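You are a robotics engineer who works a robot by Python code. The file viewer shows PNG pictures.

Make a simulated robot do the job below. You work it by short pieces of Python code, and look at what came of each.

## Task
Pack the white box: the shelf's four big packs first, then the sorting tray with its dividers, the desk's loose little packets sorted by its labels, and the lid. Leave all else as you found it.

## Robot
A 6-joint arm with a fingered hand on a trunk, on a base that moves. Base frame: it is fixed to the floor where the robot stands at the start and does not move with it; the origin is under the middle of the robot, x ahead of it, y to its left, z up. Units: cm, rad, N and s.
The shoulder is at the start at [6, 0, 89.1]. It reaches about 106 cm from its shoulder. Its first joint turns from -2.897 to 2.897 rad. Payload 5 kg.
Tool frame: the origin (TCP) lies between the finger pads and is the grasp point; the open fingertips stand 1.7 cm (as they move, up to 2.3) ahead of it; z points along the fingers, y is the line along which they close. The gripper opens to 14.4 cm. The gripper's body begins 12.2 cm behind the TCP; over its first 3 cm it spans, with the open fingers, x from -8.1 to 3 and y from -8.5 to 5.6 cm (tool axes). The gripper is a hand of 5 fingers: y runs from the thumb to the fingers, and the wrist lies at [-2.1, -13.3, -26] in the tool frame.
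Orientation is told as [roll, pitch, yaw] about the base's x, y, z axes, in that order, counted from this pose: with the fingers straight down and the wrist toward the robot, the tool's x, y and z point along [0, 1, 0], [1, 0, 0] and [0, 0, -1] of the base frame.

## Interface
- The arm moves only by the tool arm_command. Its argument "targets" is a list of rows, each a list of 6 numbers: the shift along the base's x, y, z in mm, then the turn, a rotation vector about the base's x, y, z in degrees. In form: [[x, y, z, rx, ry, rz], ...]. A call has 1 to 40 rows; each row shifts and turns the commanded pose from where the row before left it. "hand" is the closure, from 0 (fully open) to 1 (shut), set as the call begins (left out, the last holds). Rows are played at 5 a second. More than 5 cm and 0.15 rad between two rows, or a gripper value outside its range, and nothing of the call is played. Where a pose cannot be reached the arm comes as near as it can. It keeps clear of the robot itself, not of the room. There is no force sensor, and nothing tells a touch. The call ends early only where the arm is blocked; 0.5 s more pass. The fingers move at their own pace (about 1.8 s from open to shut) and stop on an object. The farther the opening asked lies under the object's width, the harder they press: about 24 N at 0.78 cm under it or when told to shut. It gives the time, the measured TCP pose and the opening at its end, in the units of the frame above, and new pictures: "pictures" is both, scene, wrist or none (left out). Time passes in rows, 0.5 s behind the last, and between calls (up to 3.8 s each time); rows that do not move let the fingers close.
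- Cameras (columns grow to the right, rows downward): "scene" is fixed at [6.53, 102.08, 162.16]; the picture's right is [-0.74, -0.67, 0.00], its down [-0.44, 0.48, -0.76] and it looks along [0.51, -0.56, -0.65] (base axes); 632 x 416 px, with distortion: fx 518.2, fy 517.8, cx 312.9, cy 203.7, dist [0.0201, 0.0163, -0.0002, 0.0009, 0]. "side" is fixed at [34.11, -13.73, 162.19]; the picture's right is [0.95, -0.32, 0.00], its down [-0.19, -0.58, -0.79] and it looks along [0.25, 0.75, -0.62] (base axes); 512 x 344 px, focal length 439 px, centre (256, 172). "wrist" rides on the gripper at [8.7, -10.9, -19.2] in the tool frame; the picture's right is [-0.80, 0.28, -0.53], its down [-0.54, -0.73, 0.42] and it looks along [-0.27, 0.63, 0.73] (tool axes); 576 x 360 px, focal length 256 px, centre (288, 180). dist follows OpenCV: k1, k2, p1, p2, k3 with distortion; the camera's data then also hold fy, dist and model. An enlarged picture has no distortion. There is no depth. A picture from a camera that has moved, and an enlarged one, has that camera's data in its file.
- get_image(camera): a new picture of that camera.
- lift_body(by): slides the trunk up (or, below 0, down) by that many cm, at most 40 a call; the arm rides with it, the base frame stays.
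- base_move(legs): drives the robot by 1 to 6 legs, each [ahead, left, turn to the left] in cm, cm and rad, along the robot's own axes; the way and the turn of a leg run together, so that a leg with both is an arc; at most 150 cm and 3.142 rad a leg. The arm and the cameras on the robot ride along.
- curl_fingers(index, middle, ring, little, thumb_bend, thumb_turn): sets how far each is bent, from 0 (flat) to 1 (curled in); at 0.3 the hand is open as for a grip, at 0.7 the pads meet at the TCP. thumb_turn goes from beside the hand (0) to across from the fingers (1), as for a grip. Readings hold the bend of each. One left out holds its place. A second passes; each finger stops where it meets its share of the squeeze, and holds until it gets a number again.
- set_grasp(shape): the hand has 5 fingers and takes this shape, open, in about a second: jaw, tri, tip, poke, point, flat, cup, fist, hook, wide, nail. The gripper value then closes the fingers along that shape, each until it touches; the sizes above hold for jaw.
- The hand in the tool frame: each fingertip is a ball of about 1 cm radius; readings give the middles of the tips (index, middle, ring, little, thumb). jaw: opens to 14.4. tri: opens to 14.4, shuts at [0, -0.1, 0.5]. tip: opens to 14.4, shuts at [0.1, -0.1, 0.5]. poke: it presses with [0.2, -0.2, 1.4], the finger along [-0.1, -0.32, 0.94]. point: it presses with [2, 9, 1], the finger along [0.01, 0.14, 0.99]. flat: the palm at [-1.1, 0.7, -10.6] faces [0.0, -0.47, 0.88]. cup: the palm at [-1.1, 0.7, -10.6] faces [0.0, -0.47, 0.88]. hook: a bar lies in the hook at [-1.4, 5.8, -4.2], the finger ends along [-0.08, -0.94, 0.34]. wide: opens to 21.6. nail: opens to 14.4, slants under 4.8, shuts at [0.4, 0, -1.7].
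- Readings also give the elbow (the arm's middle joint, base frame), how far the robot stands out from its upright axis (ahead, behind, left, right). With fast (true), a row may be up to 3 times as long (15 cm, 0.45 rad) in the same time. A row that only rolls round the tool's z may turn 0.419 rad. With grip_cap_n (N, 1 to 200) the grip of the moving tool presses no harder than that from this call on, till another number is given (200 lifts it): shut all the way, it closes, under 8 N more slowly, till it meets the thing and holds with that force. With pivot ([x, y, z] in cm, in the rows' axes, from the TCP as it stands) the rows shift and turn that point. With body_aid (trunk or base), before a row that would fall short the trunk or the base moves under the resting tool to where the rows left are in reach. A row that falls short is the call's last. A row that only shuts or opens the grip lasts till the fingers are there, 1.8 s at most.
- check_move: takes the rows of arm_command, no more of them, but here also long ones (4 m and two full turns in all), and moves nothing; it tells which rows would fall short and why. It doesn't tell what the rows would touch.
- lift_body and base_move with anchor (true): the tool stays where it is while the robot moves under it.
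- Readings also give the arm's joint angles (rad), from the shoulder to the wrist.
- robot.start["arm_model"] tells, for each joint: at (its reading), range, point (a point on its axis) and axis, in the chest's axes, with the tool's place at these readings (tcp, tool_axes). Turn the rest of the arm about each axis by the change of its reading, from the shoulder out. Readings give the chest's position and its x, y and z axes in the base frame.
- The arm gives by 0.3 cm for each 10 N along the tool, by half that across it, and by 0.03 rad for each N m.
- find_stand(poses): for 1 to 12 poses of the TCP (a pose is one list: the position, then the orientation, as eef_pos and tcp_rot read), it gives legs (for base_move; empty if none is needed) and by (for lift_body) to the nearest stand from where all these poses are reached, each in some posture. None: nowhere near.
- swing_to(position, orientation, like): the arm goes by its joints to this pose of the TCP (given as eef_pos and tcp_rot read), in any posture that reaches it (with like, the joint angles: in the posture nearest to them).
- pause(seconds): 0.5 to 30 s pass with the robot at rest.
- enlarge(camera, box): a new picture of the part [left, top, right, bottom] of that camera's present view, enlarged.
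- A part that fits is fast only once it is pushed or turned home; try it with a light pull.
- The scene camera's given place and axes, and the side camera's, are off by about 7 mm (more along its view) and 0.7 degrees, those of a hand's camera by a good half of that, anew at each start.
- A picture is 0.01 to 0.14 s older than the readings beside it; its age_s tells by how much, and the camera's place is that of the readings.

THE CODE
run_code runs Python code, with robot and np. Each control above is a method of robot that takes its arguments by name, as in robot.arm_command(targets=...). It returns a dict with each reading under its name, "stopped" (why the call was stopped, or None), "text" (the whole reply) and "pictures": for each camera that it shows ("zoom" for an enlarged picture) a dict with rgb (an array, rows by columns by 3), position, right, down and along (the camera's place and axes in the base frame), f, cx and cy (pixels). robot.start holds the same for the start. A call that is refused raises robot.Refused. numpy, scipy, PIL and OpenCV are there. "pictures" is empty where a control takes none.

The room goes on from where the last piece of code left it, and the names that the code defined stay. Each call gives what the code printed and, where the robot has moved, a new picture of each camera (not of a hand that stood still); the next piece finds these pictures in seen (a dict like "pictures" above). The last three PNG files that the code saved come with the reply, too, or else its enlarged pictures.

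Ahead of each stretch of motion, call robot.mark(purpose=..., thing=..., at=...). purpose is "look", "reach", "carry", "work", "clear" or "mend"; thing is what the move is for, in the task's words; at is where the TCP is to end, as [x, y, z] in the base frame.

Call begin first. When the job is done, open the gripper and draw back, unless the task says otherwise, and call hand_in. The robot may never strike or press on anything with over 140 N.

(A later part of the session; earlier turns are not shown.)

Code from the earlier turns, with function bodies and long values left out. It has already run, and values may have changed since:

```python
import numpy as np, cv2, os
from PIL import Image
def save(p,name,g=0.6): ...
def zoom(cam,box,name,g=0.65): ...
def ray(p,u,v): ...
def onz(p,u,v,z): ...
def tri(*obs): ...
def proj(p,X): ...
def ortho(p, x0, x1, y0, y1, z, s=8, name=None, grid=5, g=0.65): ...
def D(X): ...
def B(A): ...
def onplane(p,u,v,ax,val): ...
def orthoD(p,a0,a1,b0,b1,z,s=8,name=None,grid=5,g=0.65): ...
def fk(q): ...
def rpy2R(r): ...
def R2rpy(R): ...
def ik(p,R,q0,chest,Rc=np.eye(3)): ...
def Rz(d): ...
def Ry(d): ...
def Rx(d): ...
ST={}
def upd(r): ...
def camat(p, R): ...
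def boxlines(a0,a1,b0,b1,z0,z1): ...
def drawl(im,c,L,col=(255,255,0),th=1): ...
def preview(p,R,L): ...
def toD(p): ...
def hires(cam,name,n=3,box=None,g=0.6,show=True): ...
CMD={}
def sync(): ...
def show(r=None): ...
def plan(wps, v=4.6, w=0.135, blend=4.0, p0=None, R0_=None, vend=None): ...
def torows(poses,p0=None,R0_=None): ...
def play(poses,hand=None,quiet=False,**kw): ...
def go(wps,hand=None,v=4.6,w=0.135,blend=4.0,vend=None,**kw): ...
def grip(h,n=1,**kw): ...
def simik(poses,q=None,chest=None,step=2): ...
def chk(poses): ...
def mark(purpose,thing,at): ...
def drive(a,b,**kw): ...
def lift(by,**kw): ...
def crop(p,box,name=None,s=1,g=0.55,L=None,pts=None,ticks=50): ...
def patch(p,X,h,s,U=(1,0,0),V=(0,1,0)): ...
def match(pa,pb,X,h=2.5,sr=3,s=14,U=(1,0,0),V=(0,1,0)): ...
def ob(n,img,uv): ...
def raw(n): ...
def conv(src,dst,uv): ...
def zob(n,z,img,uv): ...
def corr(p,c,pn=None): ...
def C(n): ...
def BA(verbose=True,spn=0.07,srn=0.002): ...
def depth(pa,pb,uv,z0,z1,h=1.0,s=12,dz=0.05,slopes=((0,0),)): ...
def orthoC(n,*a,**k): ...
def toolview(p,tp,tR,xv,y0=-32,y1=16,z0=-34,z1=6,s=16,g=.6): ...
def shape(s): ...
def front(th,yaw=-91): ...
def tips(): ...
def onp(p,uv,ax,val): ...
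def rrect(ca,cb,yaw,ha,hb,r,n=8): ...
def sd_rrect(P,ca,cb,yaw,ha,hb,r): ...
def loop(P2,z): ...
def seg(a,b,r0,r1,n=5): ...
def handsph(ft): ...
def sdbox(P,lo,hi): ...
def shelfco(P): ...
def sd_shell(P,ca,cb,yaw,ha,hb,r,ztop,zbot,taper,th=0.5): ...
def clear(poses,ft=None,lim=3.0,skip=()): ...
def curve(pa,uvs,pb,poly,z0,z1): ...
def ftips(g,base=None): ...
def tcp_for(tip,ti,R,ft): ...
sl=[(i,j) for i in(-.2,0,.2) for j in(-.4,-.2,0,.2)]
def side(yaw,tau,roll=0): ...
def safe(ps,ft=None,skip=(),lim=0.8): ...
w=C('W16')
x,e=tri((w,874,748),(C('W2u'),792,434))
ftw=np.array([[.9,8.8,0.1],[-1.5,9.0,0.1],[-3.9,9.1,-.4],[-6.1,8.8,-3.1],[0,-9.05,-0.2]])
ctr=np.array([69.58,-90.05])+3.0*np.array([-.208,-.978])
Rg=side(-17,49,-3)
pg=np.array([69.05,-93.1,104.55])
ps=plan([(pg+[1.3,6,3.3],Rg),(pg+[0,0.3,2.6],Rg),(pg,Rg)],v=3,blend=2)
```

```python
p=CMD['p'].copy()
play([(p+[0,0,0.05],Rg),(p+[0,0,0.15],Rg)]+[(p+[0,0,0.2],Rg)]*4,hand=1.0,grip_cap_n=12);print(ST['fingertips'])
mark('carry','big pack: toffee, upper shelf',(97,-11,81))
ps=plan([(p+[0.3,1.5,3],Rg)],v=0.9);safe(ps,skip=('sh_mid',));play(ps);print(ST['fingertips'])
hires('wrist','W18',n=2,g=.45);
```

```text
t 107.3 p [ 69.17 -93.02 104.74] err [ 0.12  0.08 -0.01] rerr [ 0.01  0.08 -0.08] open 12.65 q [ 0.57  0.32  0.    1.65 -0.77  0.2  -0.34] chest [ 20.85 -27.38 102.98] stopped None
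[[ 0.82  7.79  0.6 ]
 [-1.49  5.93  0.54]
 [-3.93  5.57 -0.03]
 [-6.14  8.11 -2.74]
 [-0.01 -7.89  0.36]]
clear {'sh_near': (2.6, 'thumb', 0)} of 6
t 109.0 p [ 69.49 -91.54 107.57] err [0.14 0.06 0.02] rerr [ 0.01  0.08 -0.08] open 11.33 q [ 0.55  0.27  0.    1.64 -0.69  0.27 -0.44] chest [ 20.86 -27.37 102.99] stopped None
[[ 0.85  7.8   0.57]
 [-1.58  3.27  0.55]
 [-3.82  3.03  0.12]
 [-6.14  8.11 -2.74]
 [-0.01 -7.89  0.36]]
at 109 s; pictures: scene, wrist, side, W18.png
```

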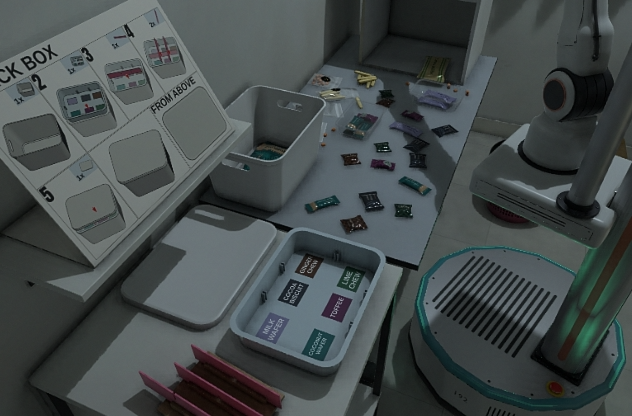

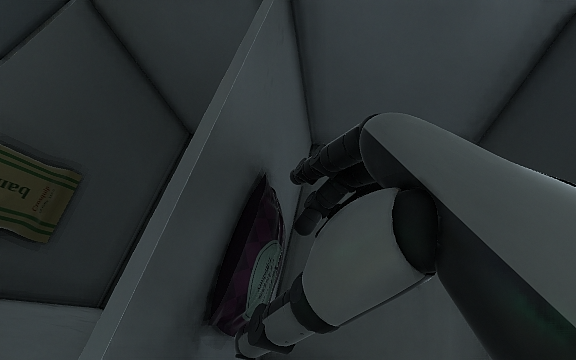

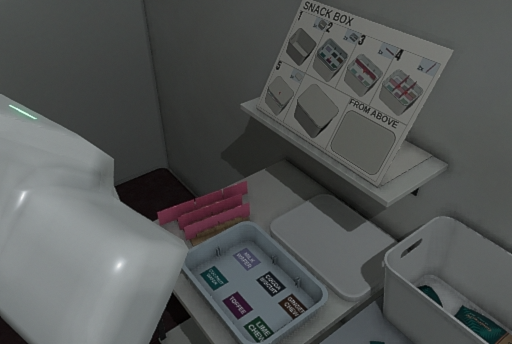

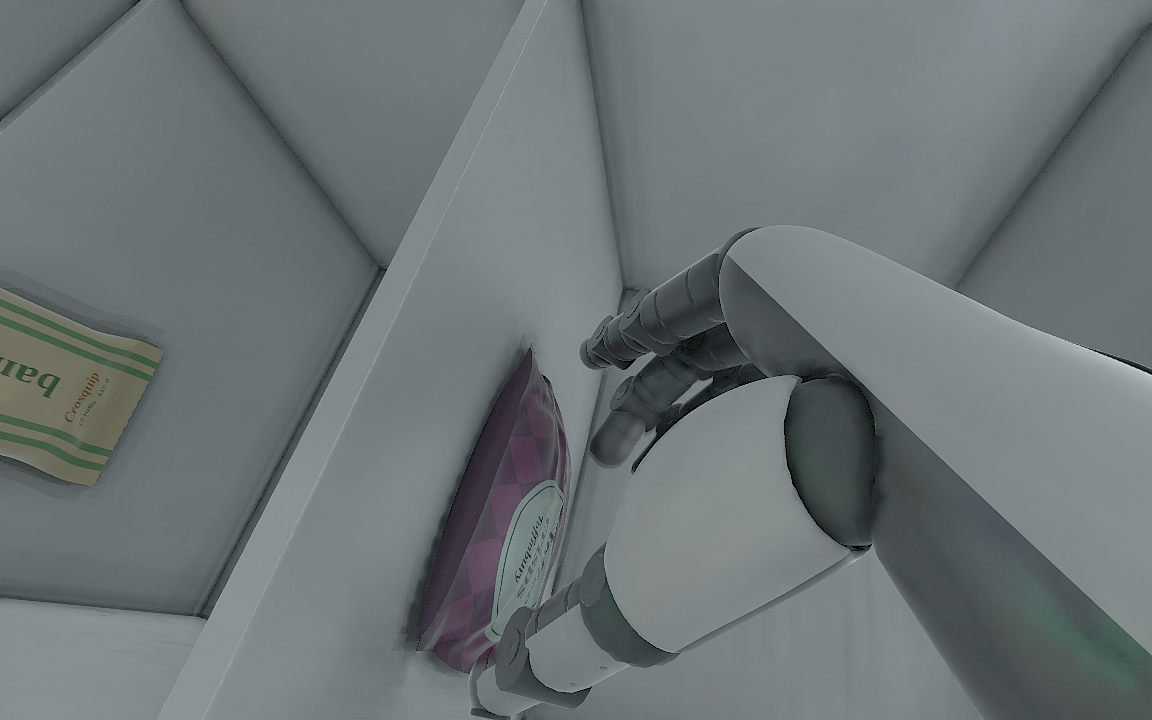

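```python
r=upd(robot.get_image(camera='wrist'));print(r['text'][:600])
w=C('W18');print(onz(w,531,347,104.25),onz(w,417,650,104.25),onz(w,465,672,104.25),onz(w,440,662,104.25))
w=C('W17');print(onz(w,596,322,104.25),onz(w,490,657,104.25))
```

```text
taken
[ 75.46 -90.66 104.25] [ 62.16 -88.74 104.25] [ 61.23 -94.1  104.25] [ 61.71 -91.07 104.25]
[ 76.81 -91.97 104.25] [ 62.3  -89.26 104.25]
at 111 s; pictures: none, as the robot has not moved
```

```python
mark('mend','big pack: toffee, upper shelf',(68.6,-92.8,104.5))
Rg=side(-15,49,-3);pg=np.array([68.75,-92.75,104.5])
ps=plan([(pg+[0,0.3,2.6],Rg),(pg,Rg)],v=1.0,blend=1);safe(ps,ftw,skip=('sh_mid',))
play(ps,hand=0.275);print(tips())
def settle(h=1.0,n=4,**kw):
    prev=None
    for i in range(n):
        grip(h,quiet=True,**kw);ft=ST['fingertips'];print(ST['clock'],ST['opening'],ft[:,1])
        if prev is not None and np.abs(ft-prev).max()<0.25:break
        prev=ft
p=CMD['p'].copy()
play([(p+[0,0,0.05],Rg),(p+[0,0,0.1],Rg)]+[(p+[0,0,0.15],Rg)]*10,hand=1.0,grip_cap_n=20);print(ST['fingertips'])
hires('wrist','W19',n=2,g=.45);
```

```text
clear {'sh_near': (1.2, 'thumb', 6)} of 7
t 113.4 p [ 68.63 -92.67 104.62] err [-0.12  0.08  0.12] rerr [-0.01  0.26 -0.31] open 15.82 q [ 0.59  0.31  0.    1.67 -0.58  0.17 -0.53] chest [ 20.85 -27.38 102.99] stopped None
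[[ 77.36 -94.1  104.08]
 [ 76.99 -95.79 105.95]
 [ 76.68 -96.88 108.04]
 [ 76.26 -96.25 111.43]
 [ 59.97 -90.53 104.32]]
t 116.9 p [ 68.9  -92.69 104.87] err [0.15 0.06 0.22] rerr [-0.19 -0.29 -0.2 ] open 8.27 q [ 0.59  0.3   0.    1.67 -0.59  0.15 -0.51] chest [ 20.86 -27.37 102.99] stopped None
[[ 0.67  5.39  0.47]
 [-1.5   4.14  0.6 ]
 [-3.93  3.53 -0.07]
 [-6.13  6.91 -2.1 ]
 [ 0.   -5.6   0.48]]
at 117 s; pictures: scene, wrist, side, W19.png
```

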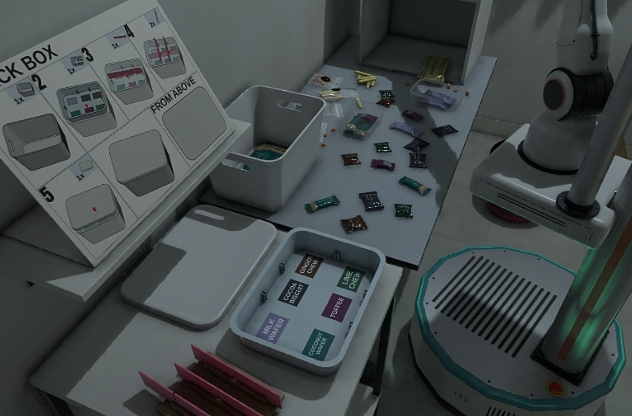

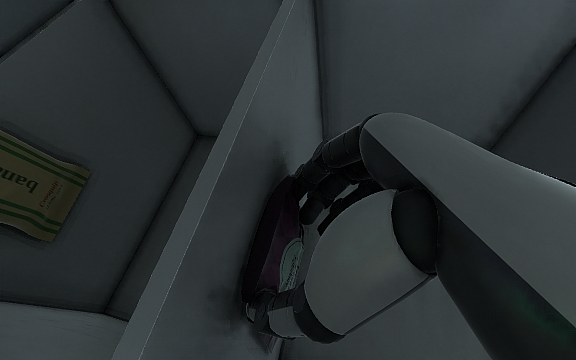

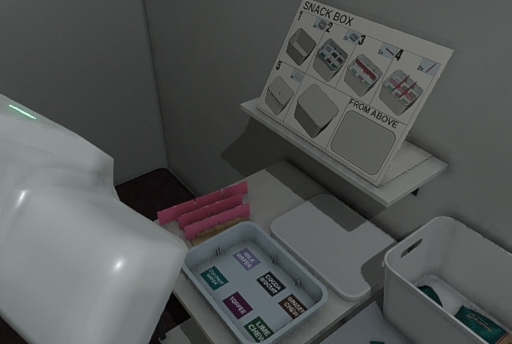

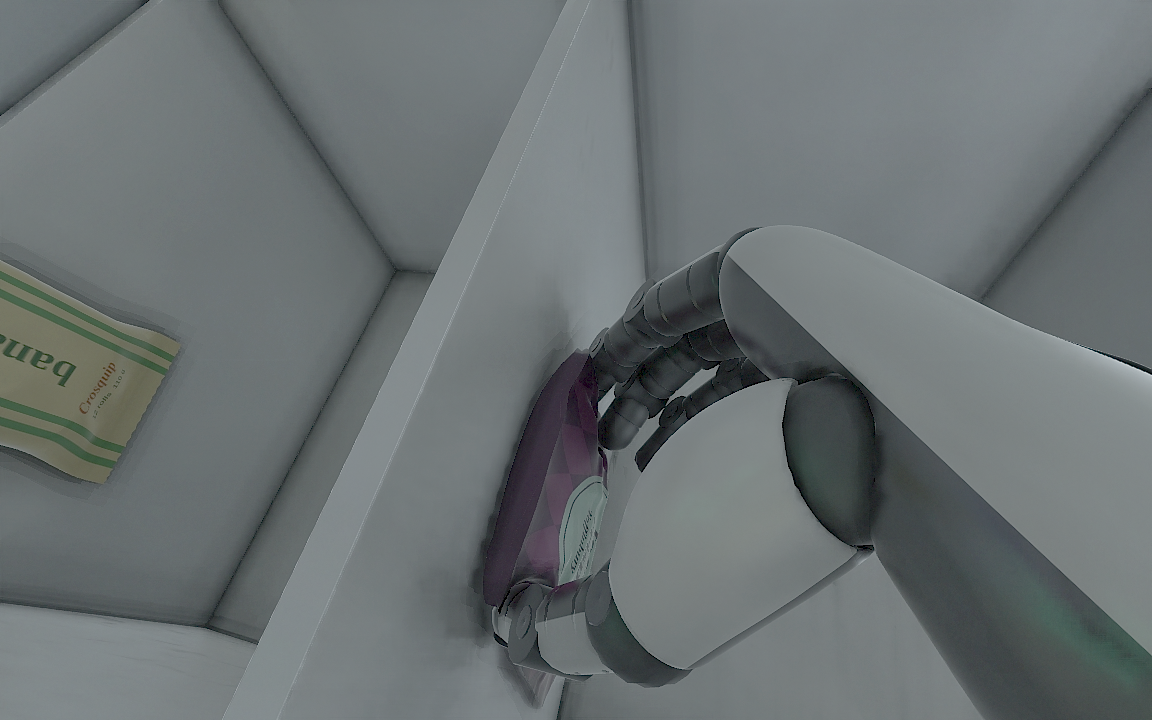

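```python
mark('carry','big pack: toffee, upper shelf',(97,-11,81))
p=CMD['p'].copy()
ps=plan([(p+[0.3,1.0,1.5],Rg),(p+[0.8,3.5,3.5],Rg)],v=0.9);safe(ps,skip=('sh_mid',));play(ps);print(ST['fingertips'])
hires('wrist','W20',n=2,g=.45);
```

```text
clear {'sh_near': (2.3, 'wrist', 0)} of 8
t 119.2 p [ 69.73 -89.35 108.16] err [ 0.18 -0.1   0.01] rerr [-0.09  0.16 -0.25] open 4.59 q [ 0.53  0.22  0.    1.7  -0.64  0.26 -0.49] chest [ 20.86 -27.37 102.98] stopped None
[[ 0.91  2.82  0.63]
 [-1.51  0.73  0.53]
 [-3.96  0.67 -0.01]
 [-6.09  4.01 -1.68]
 [ 0.06 -5.88  0.31]]
at 120 s; pictures: scene, wrist, side, W20.png
```

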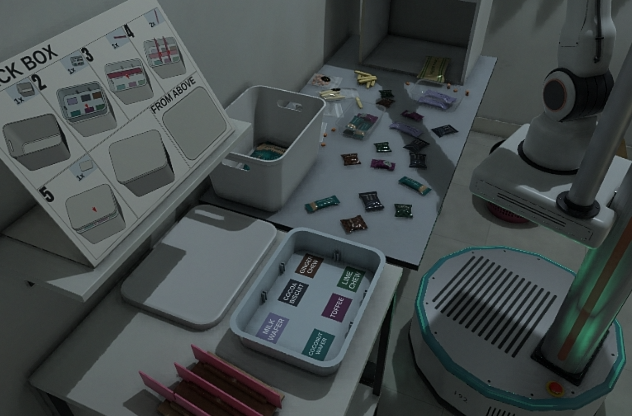

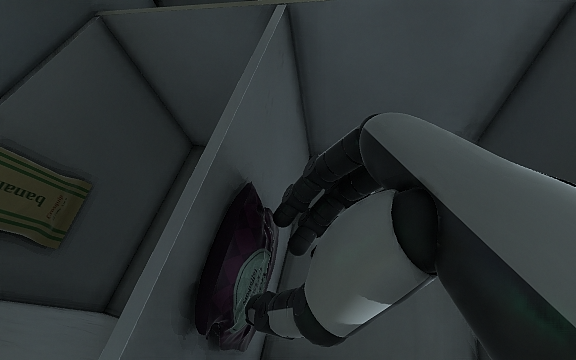

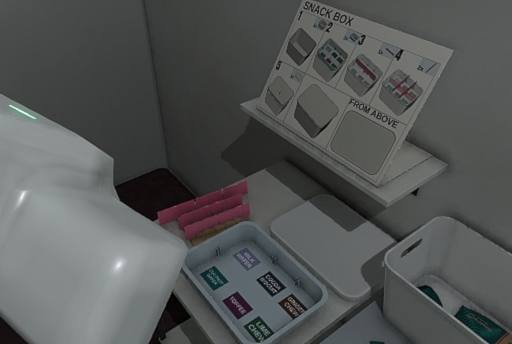

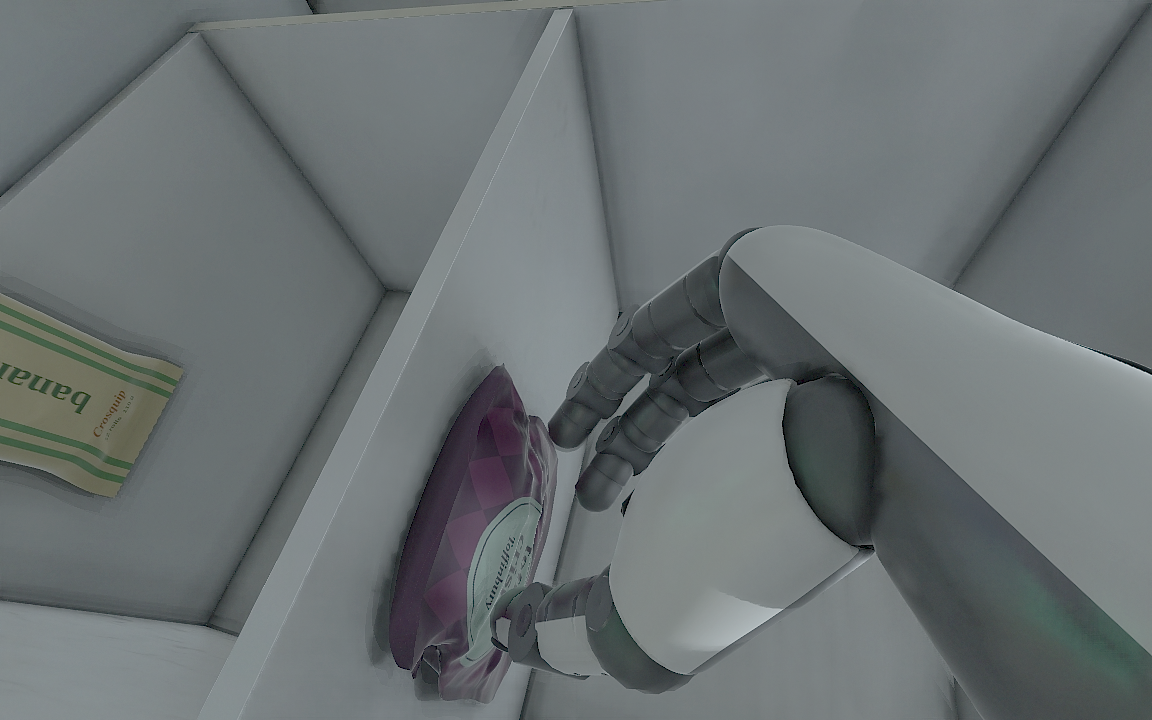

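```python
w=C('W20')
for n,uv,z in[('farcorner',(502,364),104.25),('nearcorner',(400,668),104.0),('frontbot',(392,580),103.1),('frontbot2',(430,475),103.1),('fronttop',(440,560),105.3),('rear near',(485,702),103.6),('rear far',(540,418),103.6),('label',(500,570),105.8)]:print(n,onz(w,*uv,z))
print(ST['q'] if 'q' in ST else ST['joint angles'])
a=orthoC('W20',55,85,-110,-78,104.3,s=20,g=.45,grid=2);b=orthoC('W2u',55,85,-110,-78,104.3,s=20,g=.45,grid=2)
Image.fromarray(np.hstack([a,b])).save('o.png')
for uv in[(1000,510),(1030,545),(1005,560),(900,490),(960,560)]:print(uv,depth(C('W2u'),C('W17'),uv,103.5,108,h=1.0,dz=0.1,slopes=sl))
```

```text
farcorner [ 73.74 -87.06 104.25]
nearcorner [ 61.39 -87.82 104.  ]
frontbot [ 64.05 -86.63 103.1 ]
frontbot2 [ 68.06 -86.51 103.1 ]
fronttop [ 65.02 -85.33 105.3 ]
rear near [  59.53 -100.24  103.6 ]
rear far [ 74.85 -95.91 103.6 ]
label [ 65.52 -90.24 105.8 ]
[ 0.53  0.22  0.    1.7  -0.64  0.26 -0.49]
(1000, 510) (np.float64(0.91), array([ 69.5 , -93.82, 106.  ]))
(1030, 545) (np.float64(0.69), array([ 68.02, -91.83, 106.3 ]))
(1005, 560) (np.float64(0.88), array([ 68.38, -91.24, 105.5 ]))
(900, 490) (np.float64(0.69), array([ 72.6 , -88.81, 105.9 ]))
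(960, 560) (np.float64(0.89), array([ 69.62, -90.02, 104.9 ]))
at 120 s; pictures: o.png
```

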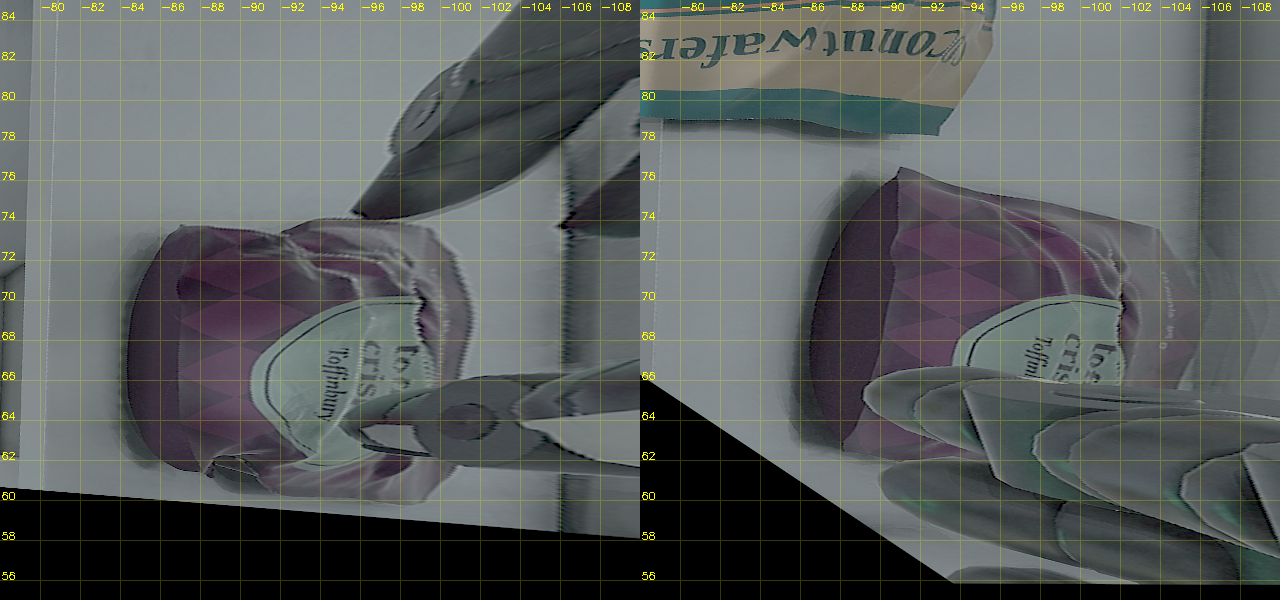

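```python
JAW=np.array([[0.89,8.07,0.54],[-1.55,8.27,0.61],[-3.87,8.29,0.05],[-6.11,8.05,-2.66],[0.06,-8.37,0.31]])
ftj=ftips(9,JAW);ftj[3,1]=5.7
for th in(20,25):
    Rg=front(th,-91);p1=tcp_for((67.2,-90.3,106.7),1,Rg,ftj);print(p1,p1+ftj@Rg.T)
    ps=plan([((72,-76,109),side(-20,45)),((70,-72,105),front(35,-75)@Rz(0)),(p1+[0,9,2],Rg),(p1+[0,0.5,1.6],Rg)],v=4,blend=4)
    simik(ps);clear(ps,ftj);clear([(p1,Rg)],ftj)
```

```text
[ 68.79 -87.87 101.74] [[ 69.64 -90.28 106.72]
 [ 67.2  -90.3  106.7 ]
 [ 64.89 -89.73 106.89]
 [ 62.69 -87.22 108.01]
 [ 68.88 -86.25  96.37]]
ik err 0.0 maxstep [0.13 0.21 0.   0.18 0.51 0.37 0.74] 
 end [ 0.29  0.57  0.    1.94 -2.79  1.8   2.07] min [ 0.11 -0.04  0.    1.72 -2.79  0.28 -0.39] max [ 0.51  0.57  0.    2.33 -0.74  1.89  2.1 ]
clear {'sh_mid': (0.6, 'thumb', 19)} of 20
clear {'sh_mid': (1.5, 'thumb', 0)} of 1
[ 68.8  -87.45 101.97] [[ 69.64 -90.28 106.73]
 [ 67.2  -90.3  106.7 ]
 [ 64.89 -89.75 106.94]
 [ 62.69 -87.34 108.26]
 [ 68.9  -85.37  96.77]]
ik err 0.0 maxstep [0.13 0.2  0.   0.18 0.49 0.32 0.72] 
 end [ 0.28  0.51  0.    1.95 -2.67  1.67  2.08] min [ 0.1  -0.04  0.    1.72 -2.67  0.28 -0.39] max [ 0.51  0.51  0.    2.32 -0.74  1.76  2.11]
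clear {'sh_mid': (0.2, 'thumb', 19)} of 20
clear {'sh_mid': (1.1, 'thumb', 0)} of 1
at 120 s; pictures: none, as the robot has not moved
```

```python
ftj=ftips(10,JAW);ftj[3,1]=6.1
Rg=front(22,-91);p1=tcp_for((67.2,-90.3,106.7),1,Rg,ftj)
mark('mend','big pack: toffee, upper shelf',p1)
shape('jaw')
ps=plan([((72.5,-77,109.5),side(-20,47)),((70.5,-71,105),front(35,-72)),(p1+[0,12,2],Rg),(p1+[0,2,1.6],Rg)],v=4,blend=4)
simik(ps);safe(ps[:5],JAW);safe(ps,ftj)
play(ps,hand=0.305);print(tips())
hires('wrist','W21',n=2,g=.45);
```

```text
[[0.92, 7.86, 0.6], [-1.58, 8.03, 0.57], [-4.02, 7.82, 0.05], [-6.36, 7.22, -2.27], [0.02, -8.06, 0.39]] 13.43
ik err 0.0 maxstep [0.14 0.21 0.   0.17 0.47 0.35 0.7 ] 
 end [ 0.26  0.54  0.    1.97 -2.74  1.78  2.07] min [ 0.07 -0.03  0.    1.72 -2.74  0.28 -0.37] max [ 0.5   0.54  0.    2.35 -0.75  1.89  2.13]
clear {'sh_near': (2.8, 'thumb', 0)} of 5
clear {'sh_mid': (2.0, 'thumb', 20)} of 21
t 125.5 p [ 68.78 -85.43 103.04] err [-0.01  0.09  0.07] rerr [ 0.28  0.23 -0.15] open 9.97 q [ 0.26  0.53  0.    1.98 -2.73  1.77  2.07] chest [ 20.87 -27.35 102.99] stopped None
[[ 69.58 -88.37 108.43]
 [ 67.16 -88.25 108.37]
 [ 64.88 -87.8  108.64]
 [ 62.85 -86.01 109.5 ]
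 [ 68.76 -83.46  97.29]]
at 126 s; pictures: scene, wrist, side, W21.png
```

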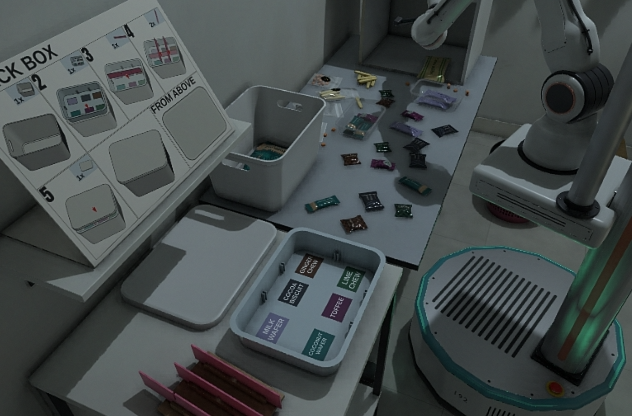

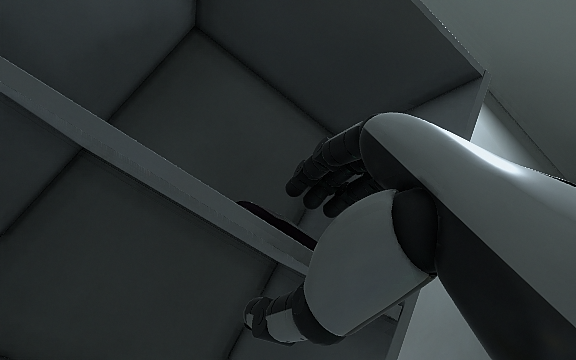

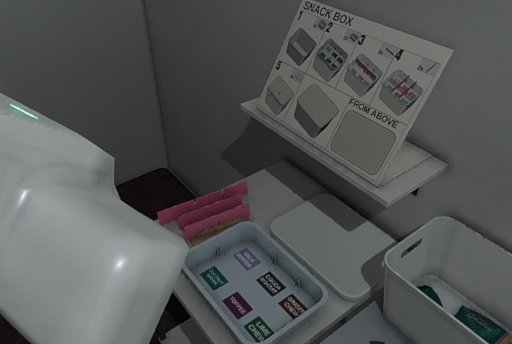

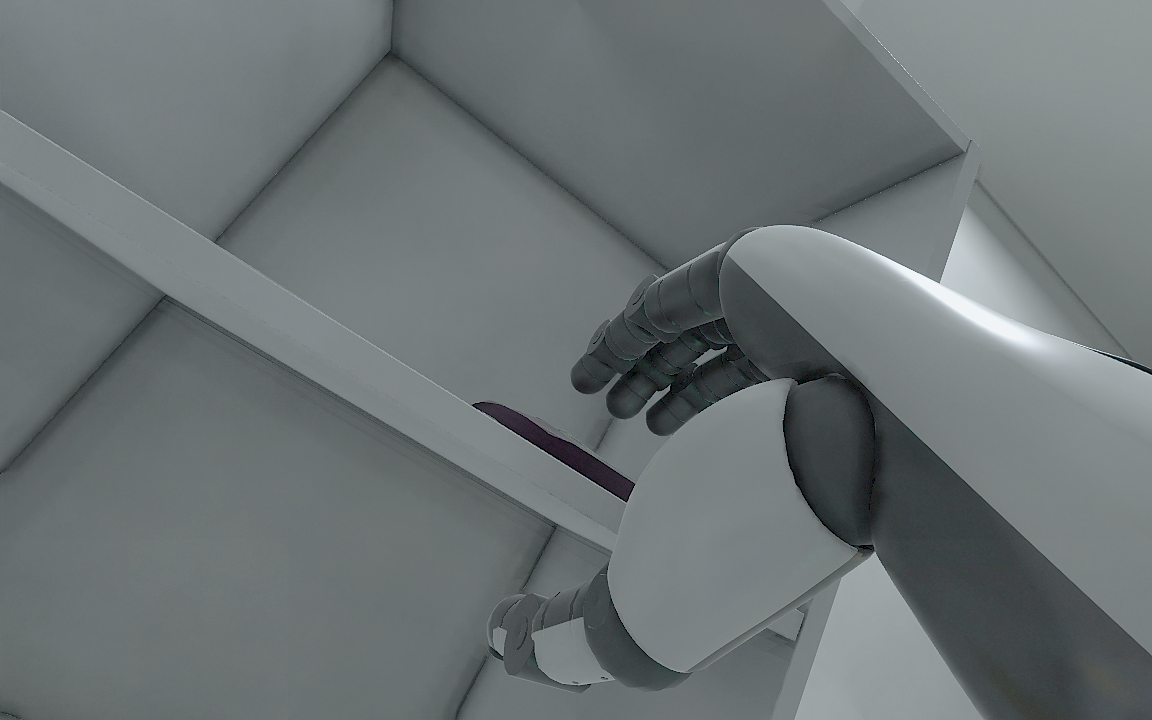

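```python
w=C('W21');top=onp(w,(562,431),1,-90.3);print(top,onp(w,(562,431),1,-88.5),onp(w,(600,459),1,-86.4))
zt=min(max(onp(w,(562,431),1,-89.3)[2],105.2),106.4)
ft=ST['fingertips'];p1=tcp_for((67.2,-90.4,zt+0.35),1,Rg,ft);print(zt,p1)
mark('work','big pack: toffee, upper shelf',p1+[0,8.6,0])
ps=plan([(p1+[0,0,1.2],Rg),(p1,Rg)],v=1.5,blend=0.8);ps+=plan([(p1+[0.2,8.6,0],Rg)],v=1.6,p0=p1,R0_=Rg);safe(ps)
play(ps);print(tips())
hires('wrist','W22',n=2,g=.45);
```

```text
[ 68.69 -90.3  105.74] [ 69.33 -88.5  105.4 ] [ 67.73 -86.4  104.88]
105.55527710355564 [ 68.84 -87.6  100.57]
clear {'sh_mid': (1.8, 'thumb', 1)} of 13
t 128.5 p [ 69.09 -78.85 100.71] err [0.05 0.15 0.14] rerr [ 0.28  0.23 -0.03] open 9.94 q [ 0.14  0.54  0.    2.07 -2.7   1.92  2.04] chest [ 20.88 -27.32 102.99] stopped None
[[ 69.9  -81.75 106.12]
 [ 67.47 -81.67 106.04]
 [ 65.19 -81.23 106.31]
 [ 63.16 -79.45 107.17]
 [ 69.06 -76.88  94.96]]
at 129 s; pictures: scene, wrist, side, W22.png
```

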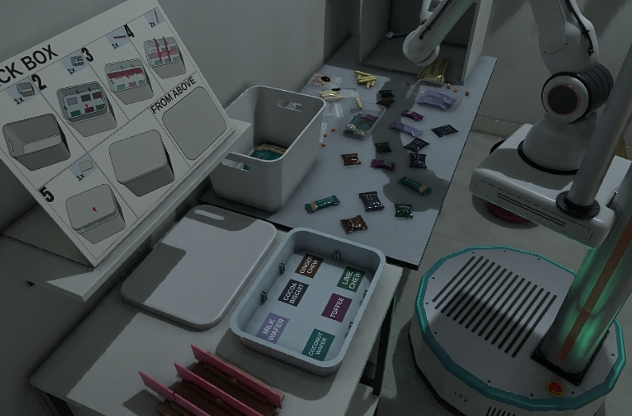

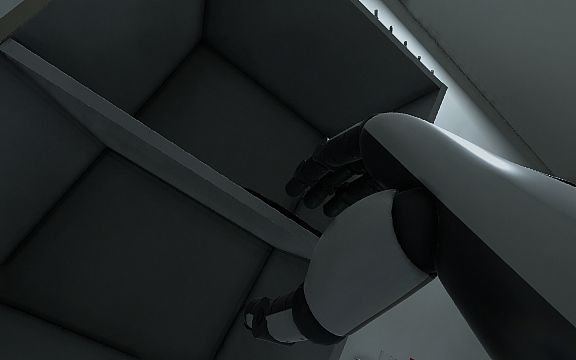

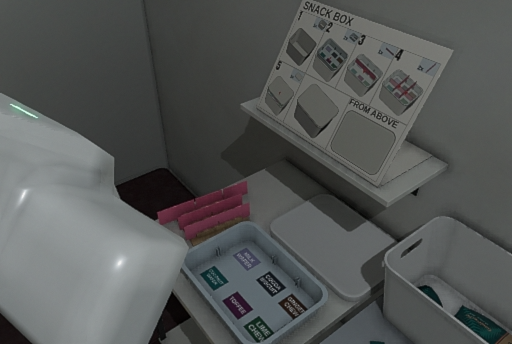

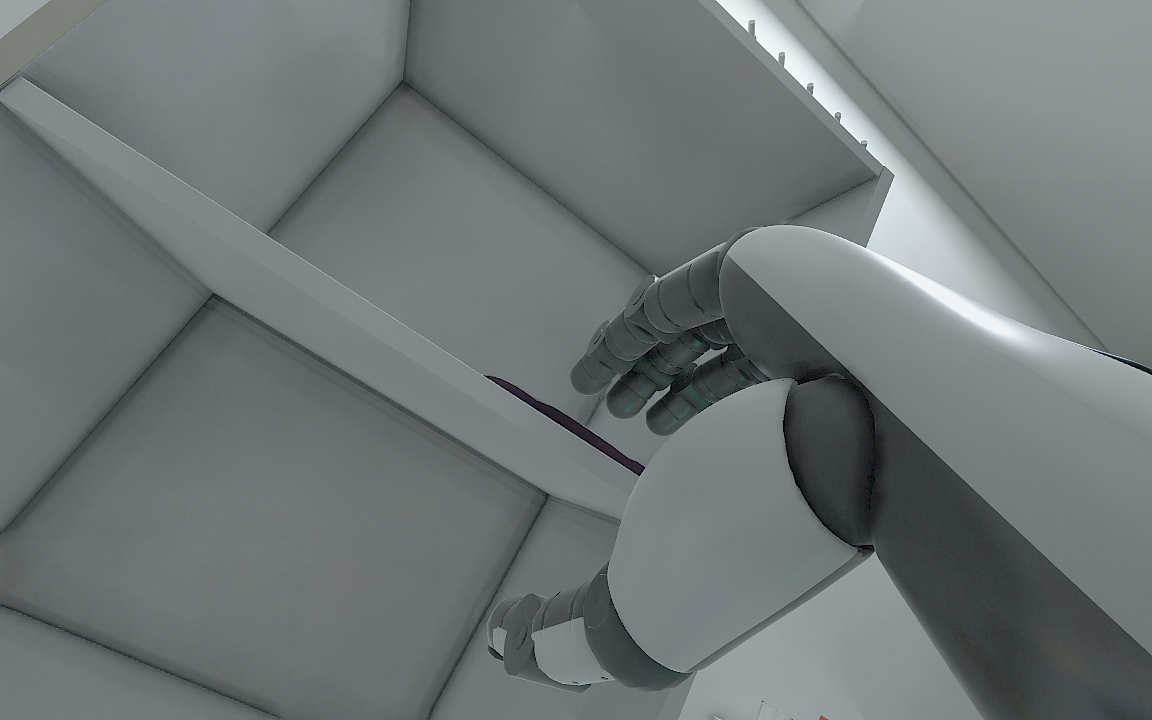

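```python
w=C('W22');print(onz(w,560,412,104.9),onz(w,497,377,104.3),onz(C('W21'),490,402,104.3),onz(C('W21'),560,437,104.9))
print(tri((w,497,377),(C('W21'),490,402),(C('W20'),502,364)),tri((C('W21'),484,402),(C('W20'),502,364)))
hires('wrist','W22z',n=6,box=(230,170,330,250),g=.4);
```

```text
[ 68.55 -87.29 104.9 ] [ 73.24 -86.09 104.3 ] [ 73.68 -86.09 104.3 ] [ 69.66 -87.39 104.9 ]
(array([ 73.41, -86.56, 104.42]), [0.25, 0.18, 0.1]) (array([ 73.73, -87.  , 104.29]), [0.02, 0.02])
at 129 s; pictures: W22z.png
```

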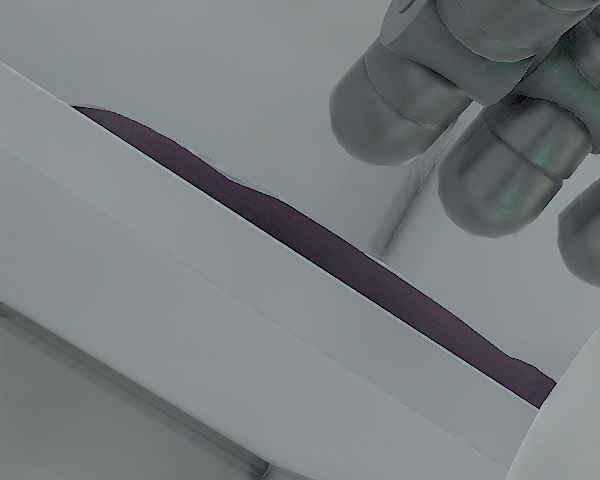

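```python
ft=ST['fingertips'];p1=tcp_for((67.2,-90.8,104.95),1,Rg,ft)
mark('mend','big pack: toffee, upper shelf',p1+[0,8.8,0])
ps=plan([(p1+[0.1,5.5,2.3],Rg),(p1+[0,0,2.3],Rg),(p1,Rg)],v=2.5,blend=1.2);safe(ps)
play(ps);print(tips(),ST['fingertips'][:,1])
hires('wrist','W23',n=3,box=(180,120,372,300),g=.4);
```

```text
clear {'sh_mid': (1.0, 'middle', 6)} of 7
t 130.9 p [ 68.85 -87.96  99.88] err [0.01 0.05 0.27] rerr [ 0.05  0.19 -0.04] open 10.04 q [ 0.3   0.64  0.    1.91 -2.77  1.78  2.11] chest [ 20.87 -27.35 102.99] stopped None
[[ 69.59 -90.79 105.4 ]
 [ 67.18 -90.79 105.25]
 [ 64.97 -90.36 105.58]
 [ 62.91 -88.52 106.34]
 [ 68.82 -86.01  94.12]] [ 6.18  6.05  6.2   6.22 -6.07]
at 131 s; pictures: scene, wrist, side, W23.png
```

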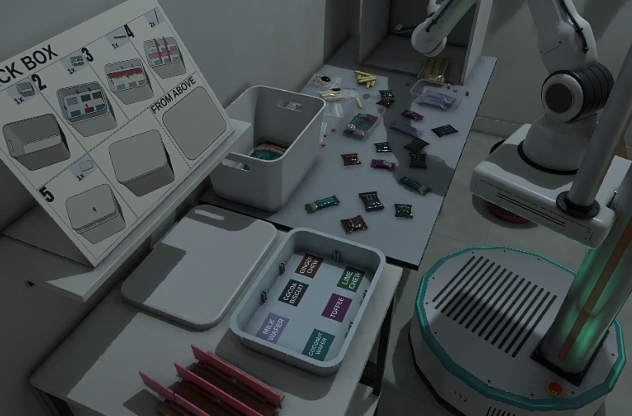

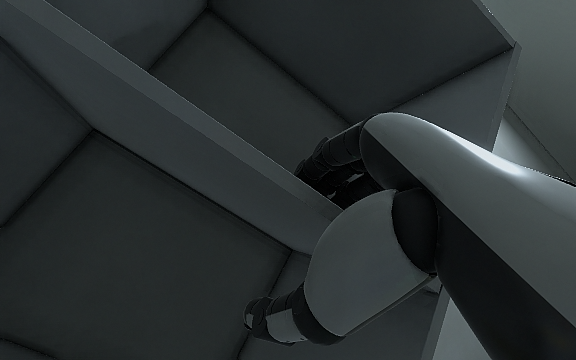

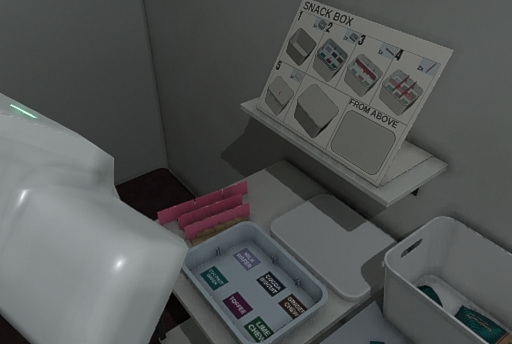

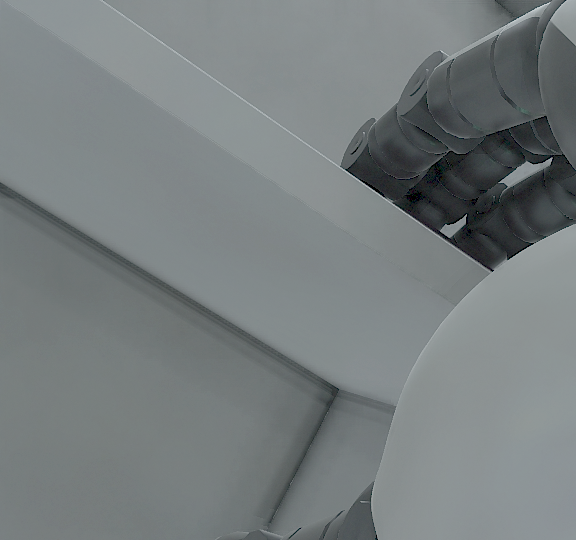

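```python
go([(p1+[0.1,7.0,0],Rg)],v=1.5);print(tips(),ST['fingertips'][:,1])
hires('wrist','W24',n=3,box=(180,120,372,300),g=.4);
```

```text
t 136.2 p [ 68.96 -81.02  99.64] err [ 0.02 -0.01  0.03] rerr [ 0.11  0.21 -0.04] open 9.93 q [ 0.18  0.57  0.    2.04 -2.73  1.9   2.07] chest [ 20.87 -27.35 102.99] stopped None
[[ 69.82 -83.84 104.97]
 [ 67.28 -83.74 105.05]
 [ 65.07 -83.23 105.27]
 [ 63.02 -81.59 106.1 ]
 [ 68.93 -79.06  93.88]] [ 6.    6.04  6.06  6.22 -6.07]
at 136 s; pictures: scene, wrist, side, W24.png
```

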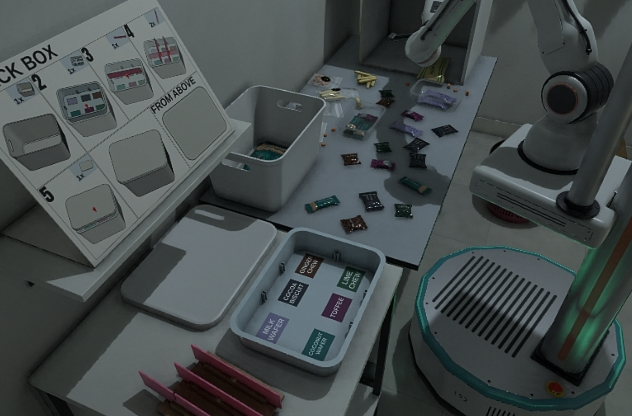

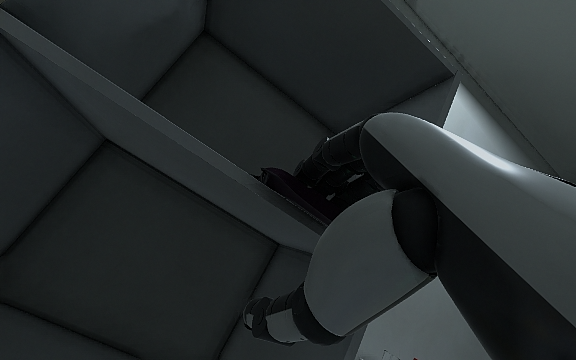

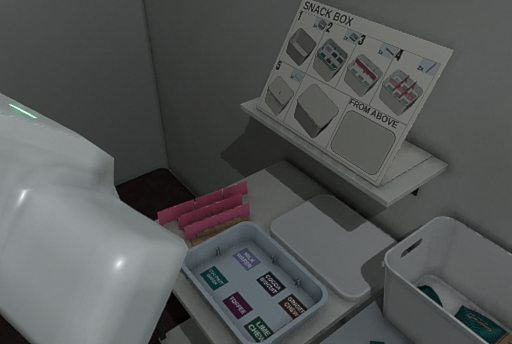

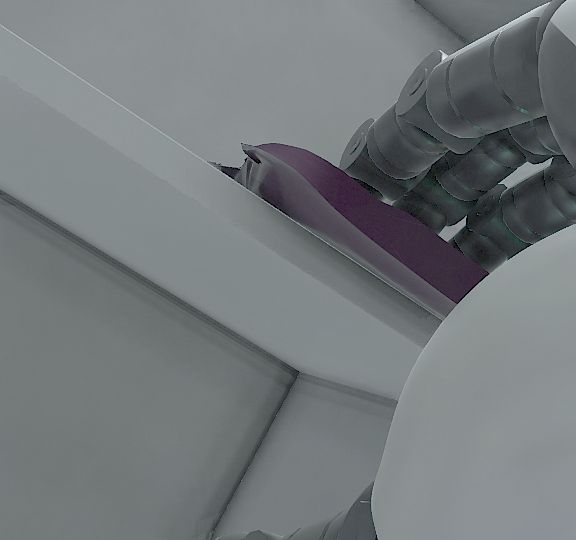

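```python
w=C('W24');print(onp(w,(242,144),0,73.8),onz(w,242,144,104.3))
go([(p1+[0.15,9.1,0.05],Rg)],v=1.2);print(tips())
hires('wrist','W25',n=3,box=(180,120,372,300),g=.4);w=C('W25')
```

```text
[ 73.8  -83.21 104.53] [ 73.93 -82.47 104.3 ]
t 139.7 p [ 69.14 -79.    99.71] err [ 0.15 -0.1   0.05] rerr [ 0.11  0.26 -0.14] open 9.92 q [ 0.14  0.56  0.    2.07 -2.71  1.93  2.05] chest [ 20.88 -27.34 102.98] stopped None
[[ 69.99 -81.79 104.99]
 [ 67.46 -81.72 105.12]
 [ 65.11 -81.25 105.31]
 [ 63.2  -79.57 106.17]
 [ 69.11 -77.05  93.95]]
at 140 s; pictures: scene, wrist, side, W25.png
```

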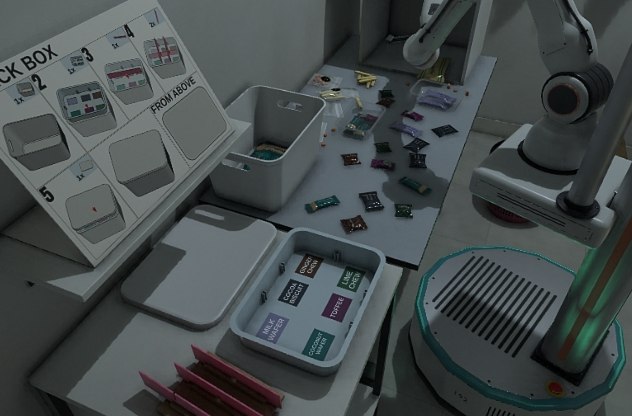

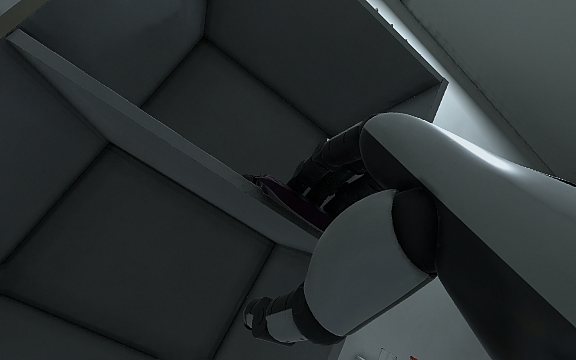

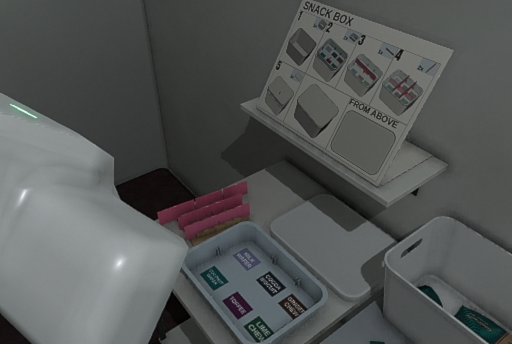

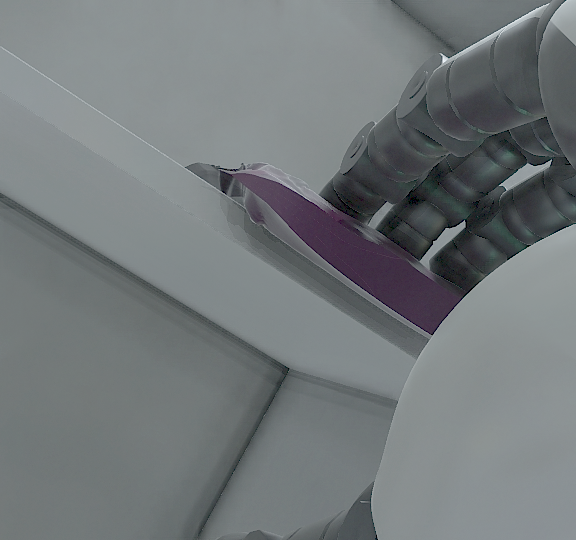

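```python
for a in(73.3,73.8,74.3):print(onp(w,(221,170),0,a))
for uv in[(300,240),(350,280),(400,315)]:print(onz(w,*uv,103.1),onz(w,*uv,102.8))
for uv in[(330,215),(390,250)]:print(onp(w,uv,1,-80),onp(w,uv,1,-79))
```

```text
[ 73.3  -85.44 104.66]
[ 73.8  -82.48 103.88]
[ 74.3  -79.53 103.1 ]
[ 70.58 -81.23 103.1 ] [ 70.97 -80.   102.8 ]
[ 68.05 -81.99 103.1 ] [ 68.57 -80.72 102.8 ]
[ 65.64 -82.17 103.1 ] [ 66.29 -80.9  102.8 ]
[ 70.51 -80.   104.02] [ 70.85 -79.   103.72]
[ 68.13 -80.   104.21] [ 68.57 -79.   103.9 ]
at 140 s; pictures: none, as the robot has not moved
```

```python
p=CMD['p'].copy();p2=p+[0,-5.2,-0.15]
ps=plan([(p+[0,-0.5,2.4],Rg),(p2+[0,0,2.6],Rg),(p2,Rg)],v=2.5,blend=1.2);ps+=plan([(p2+[0,3.6,0],Rg)],v=1.0,p0=p2,R0_=Rg);clear(ps)
play(ps);print(tips(),ST['fingertips'][:,1])
hires('wrist','W26',n=3,box=(180,120,372,300),g=.4);
```

```text
clear {'sh_mid': (0.8, 'index', 6)} of 13
t 142.8 p [ 69.11 -80.53  99.67] err [ 0.12 -0.02  0.16] rerr [ 0.11  0.21 -0.04] open 10.07 q [ 0.17  0.57  0.    2.04 -2.72  1.91  2.06] chest [ 20.87 -27.33 102.99] stopped None
[[ 69.96 -83.37 105.07]
 [ 67.61 -83.26 105.03]
 [ 65.21 -82.78 105.33]
 [ 63.17 -81.1  106.13]
 [ 69.08 -78.58  93.91]] [ 6.07  6.    6.11  6.22 -6.07]
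at 143 s; pictures: scene, wrist, side, W26.png
```

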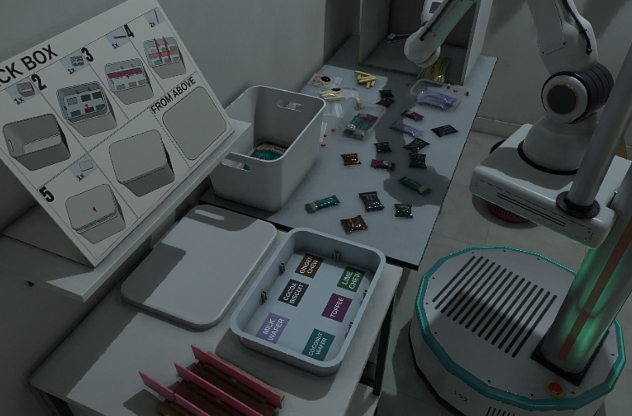

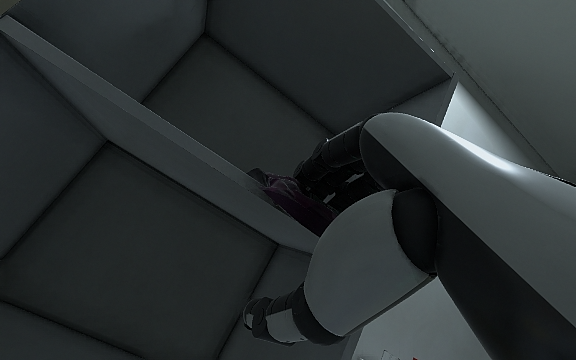

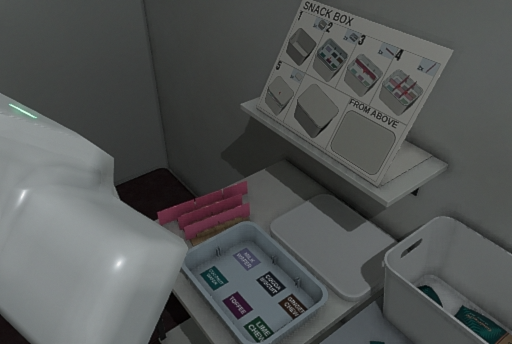

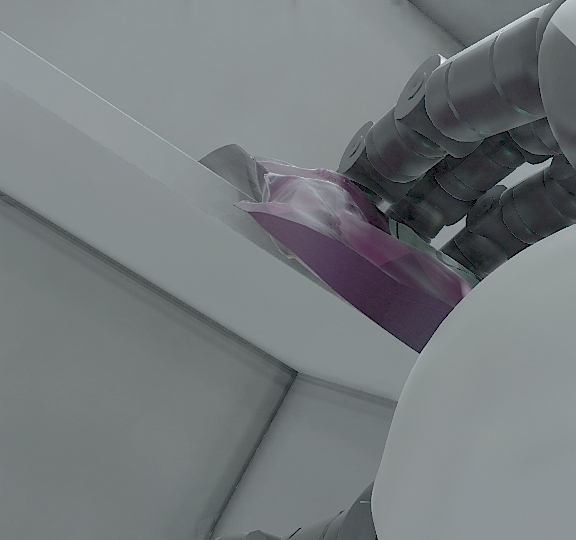

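```python
w=C('W26')
for a in(73.3,73.8,74.3):print(onp(w,(232,205),0,a))
for b in(-79,-78,-77):print(onp(w,(375,320),1,b),onp(w,(400,280),1,b))
f2=ftips(3.0,JAW);p3=tcp_for((67.4,-81.9,105.3),1,Rg,f2);print(p3,p3+f2@Rg.T)
p=CMD['p'].copy();ps=[(p+(p3-p)*t,Rg) for t in(0.42,0.64,0.84,1.0)]
clear(ps[-1:],f2)
play(ps,hand=1-3.0/14.4);print(tips())
hires('wrist','W27',n=3,box=(180,150,372,330),g=.4);
```

```text
[ 73.3  -83.06 102.85]
[ 73.8  -80.65 102.29]
[ 74.3  -78.24 101.73]
[ 68.95 -79.   101.44] [ 68.83 -79.   102.81]
[ 69.42 -78.   101.24] [ 69.31 -78.   102.54]
[ 69.89 -77.   101.03] [ 69.79 -77.   102.26]
[ 68.98 -80.43 103.21] [[ 69.84 -81.88 105.33]
 [ 67.4  -81.9  105.3 ]
 [ 65.09 -81.34 105.51]
 [ 62.89 -78.79 106.52]
 [ 69.05 -79.74 100.68]]
clear {'sh_mid': (1.2, 'thumb', 0)} of 1
t 148.2 p [ 69.04 -80.33 103.33] err [0.06 0.09 0.12] rerr [ 0.22  0.26 -0.14] open 3.53 q [ 0.17  0.48  0.    2.06 -2.69  1.85  2.02] chest [ 20.88 -27.34 102.98] stopped None
[[ 69.76 -81.91 105.58]
 [ 67.45 -81.96 105.7 ]
 [ 65.15 -81.32 105.85]
 [ 62.98 -79.72 106.73]
 [ 69.06 -79.6  100.41]]
at 148 s; pictures: scene, wrist, side, W27.png
```

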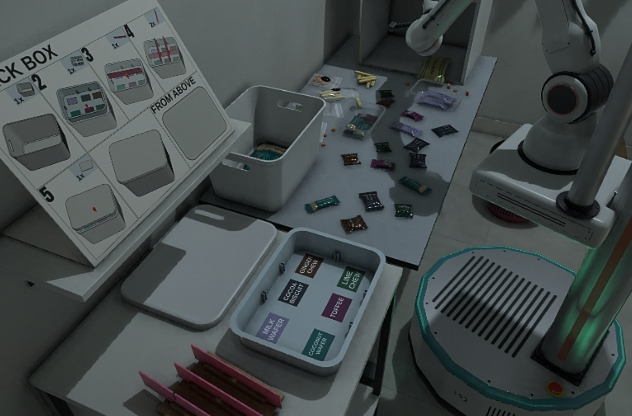

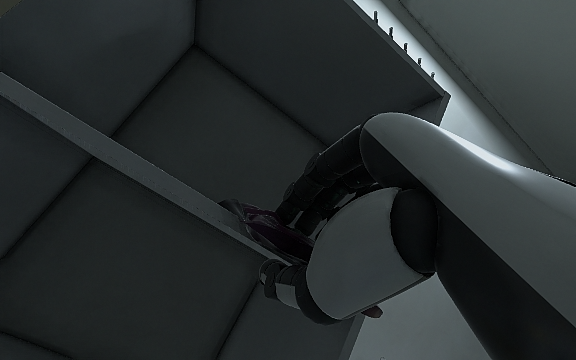

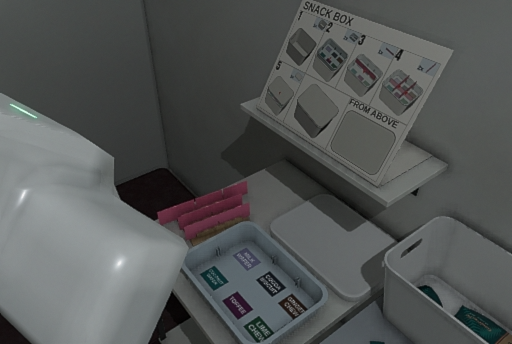

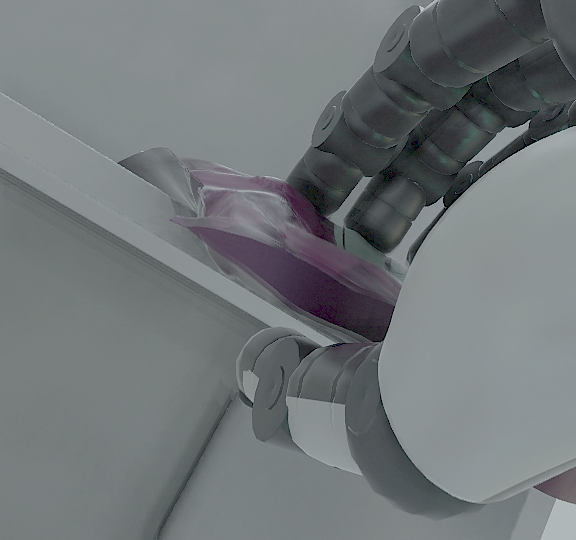

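```python
w=C('W27');print(onp(w,(169,219),0,73.8),onp(w,(169,219),0,74.3),tri((w,169,219),(C('W26'),232,205)))
print(onp(w,(576,480),0,61.5),onp(w,(576,480),2,102.5))
hires('wrist','W27b',n=4,box=(300,250,444,340),g=.4);
```

```text
[ 73.8  -79.82 102.51] [ 74.3  -77.41 102.34] (array([ 73.37, -82.32, 102.68]), [0.08, 0.08])
[ 61.5  -76.2  101.94] [ 50.8  -87.22 102.5 ]
at 150 s; pictures: W27b.png
```

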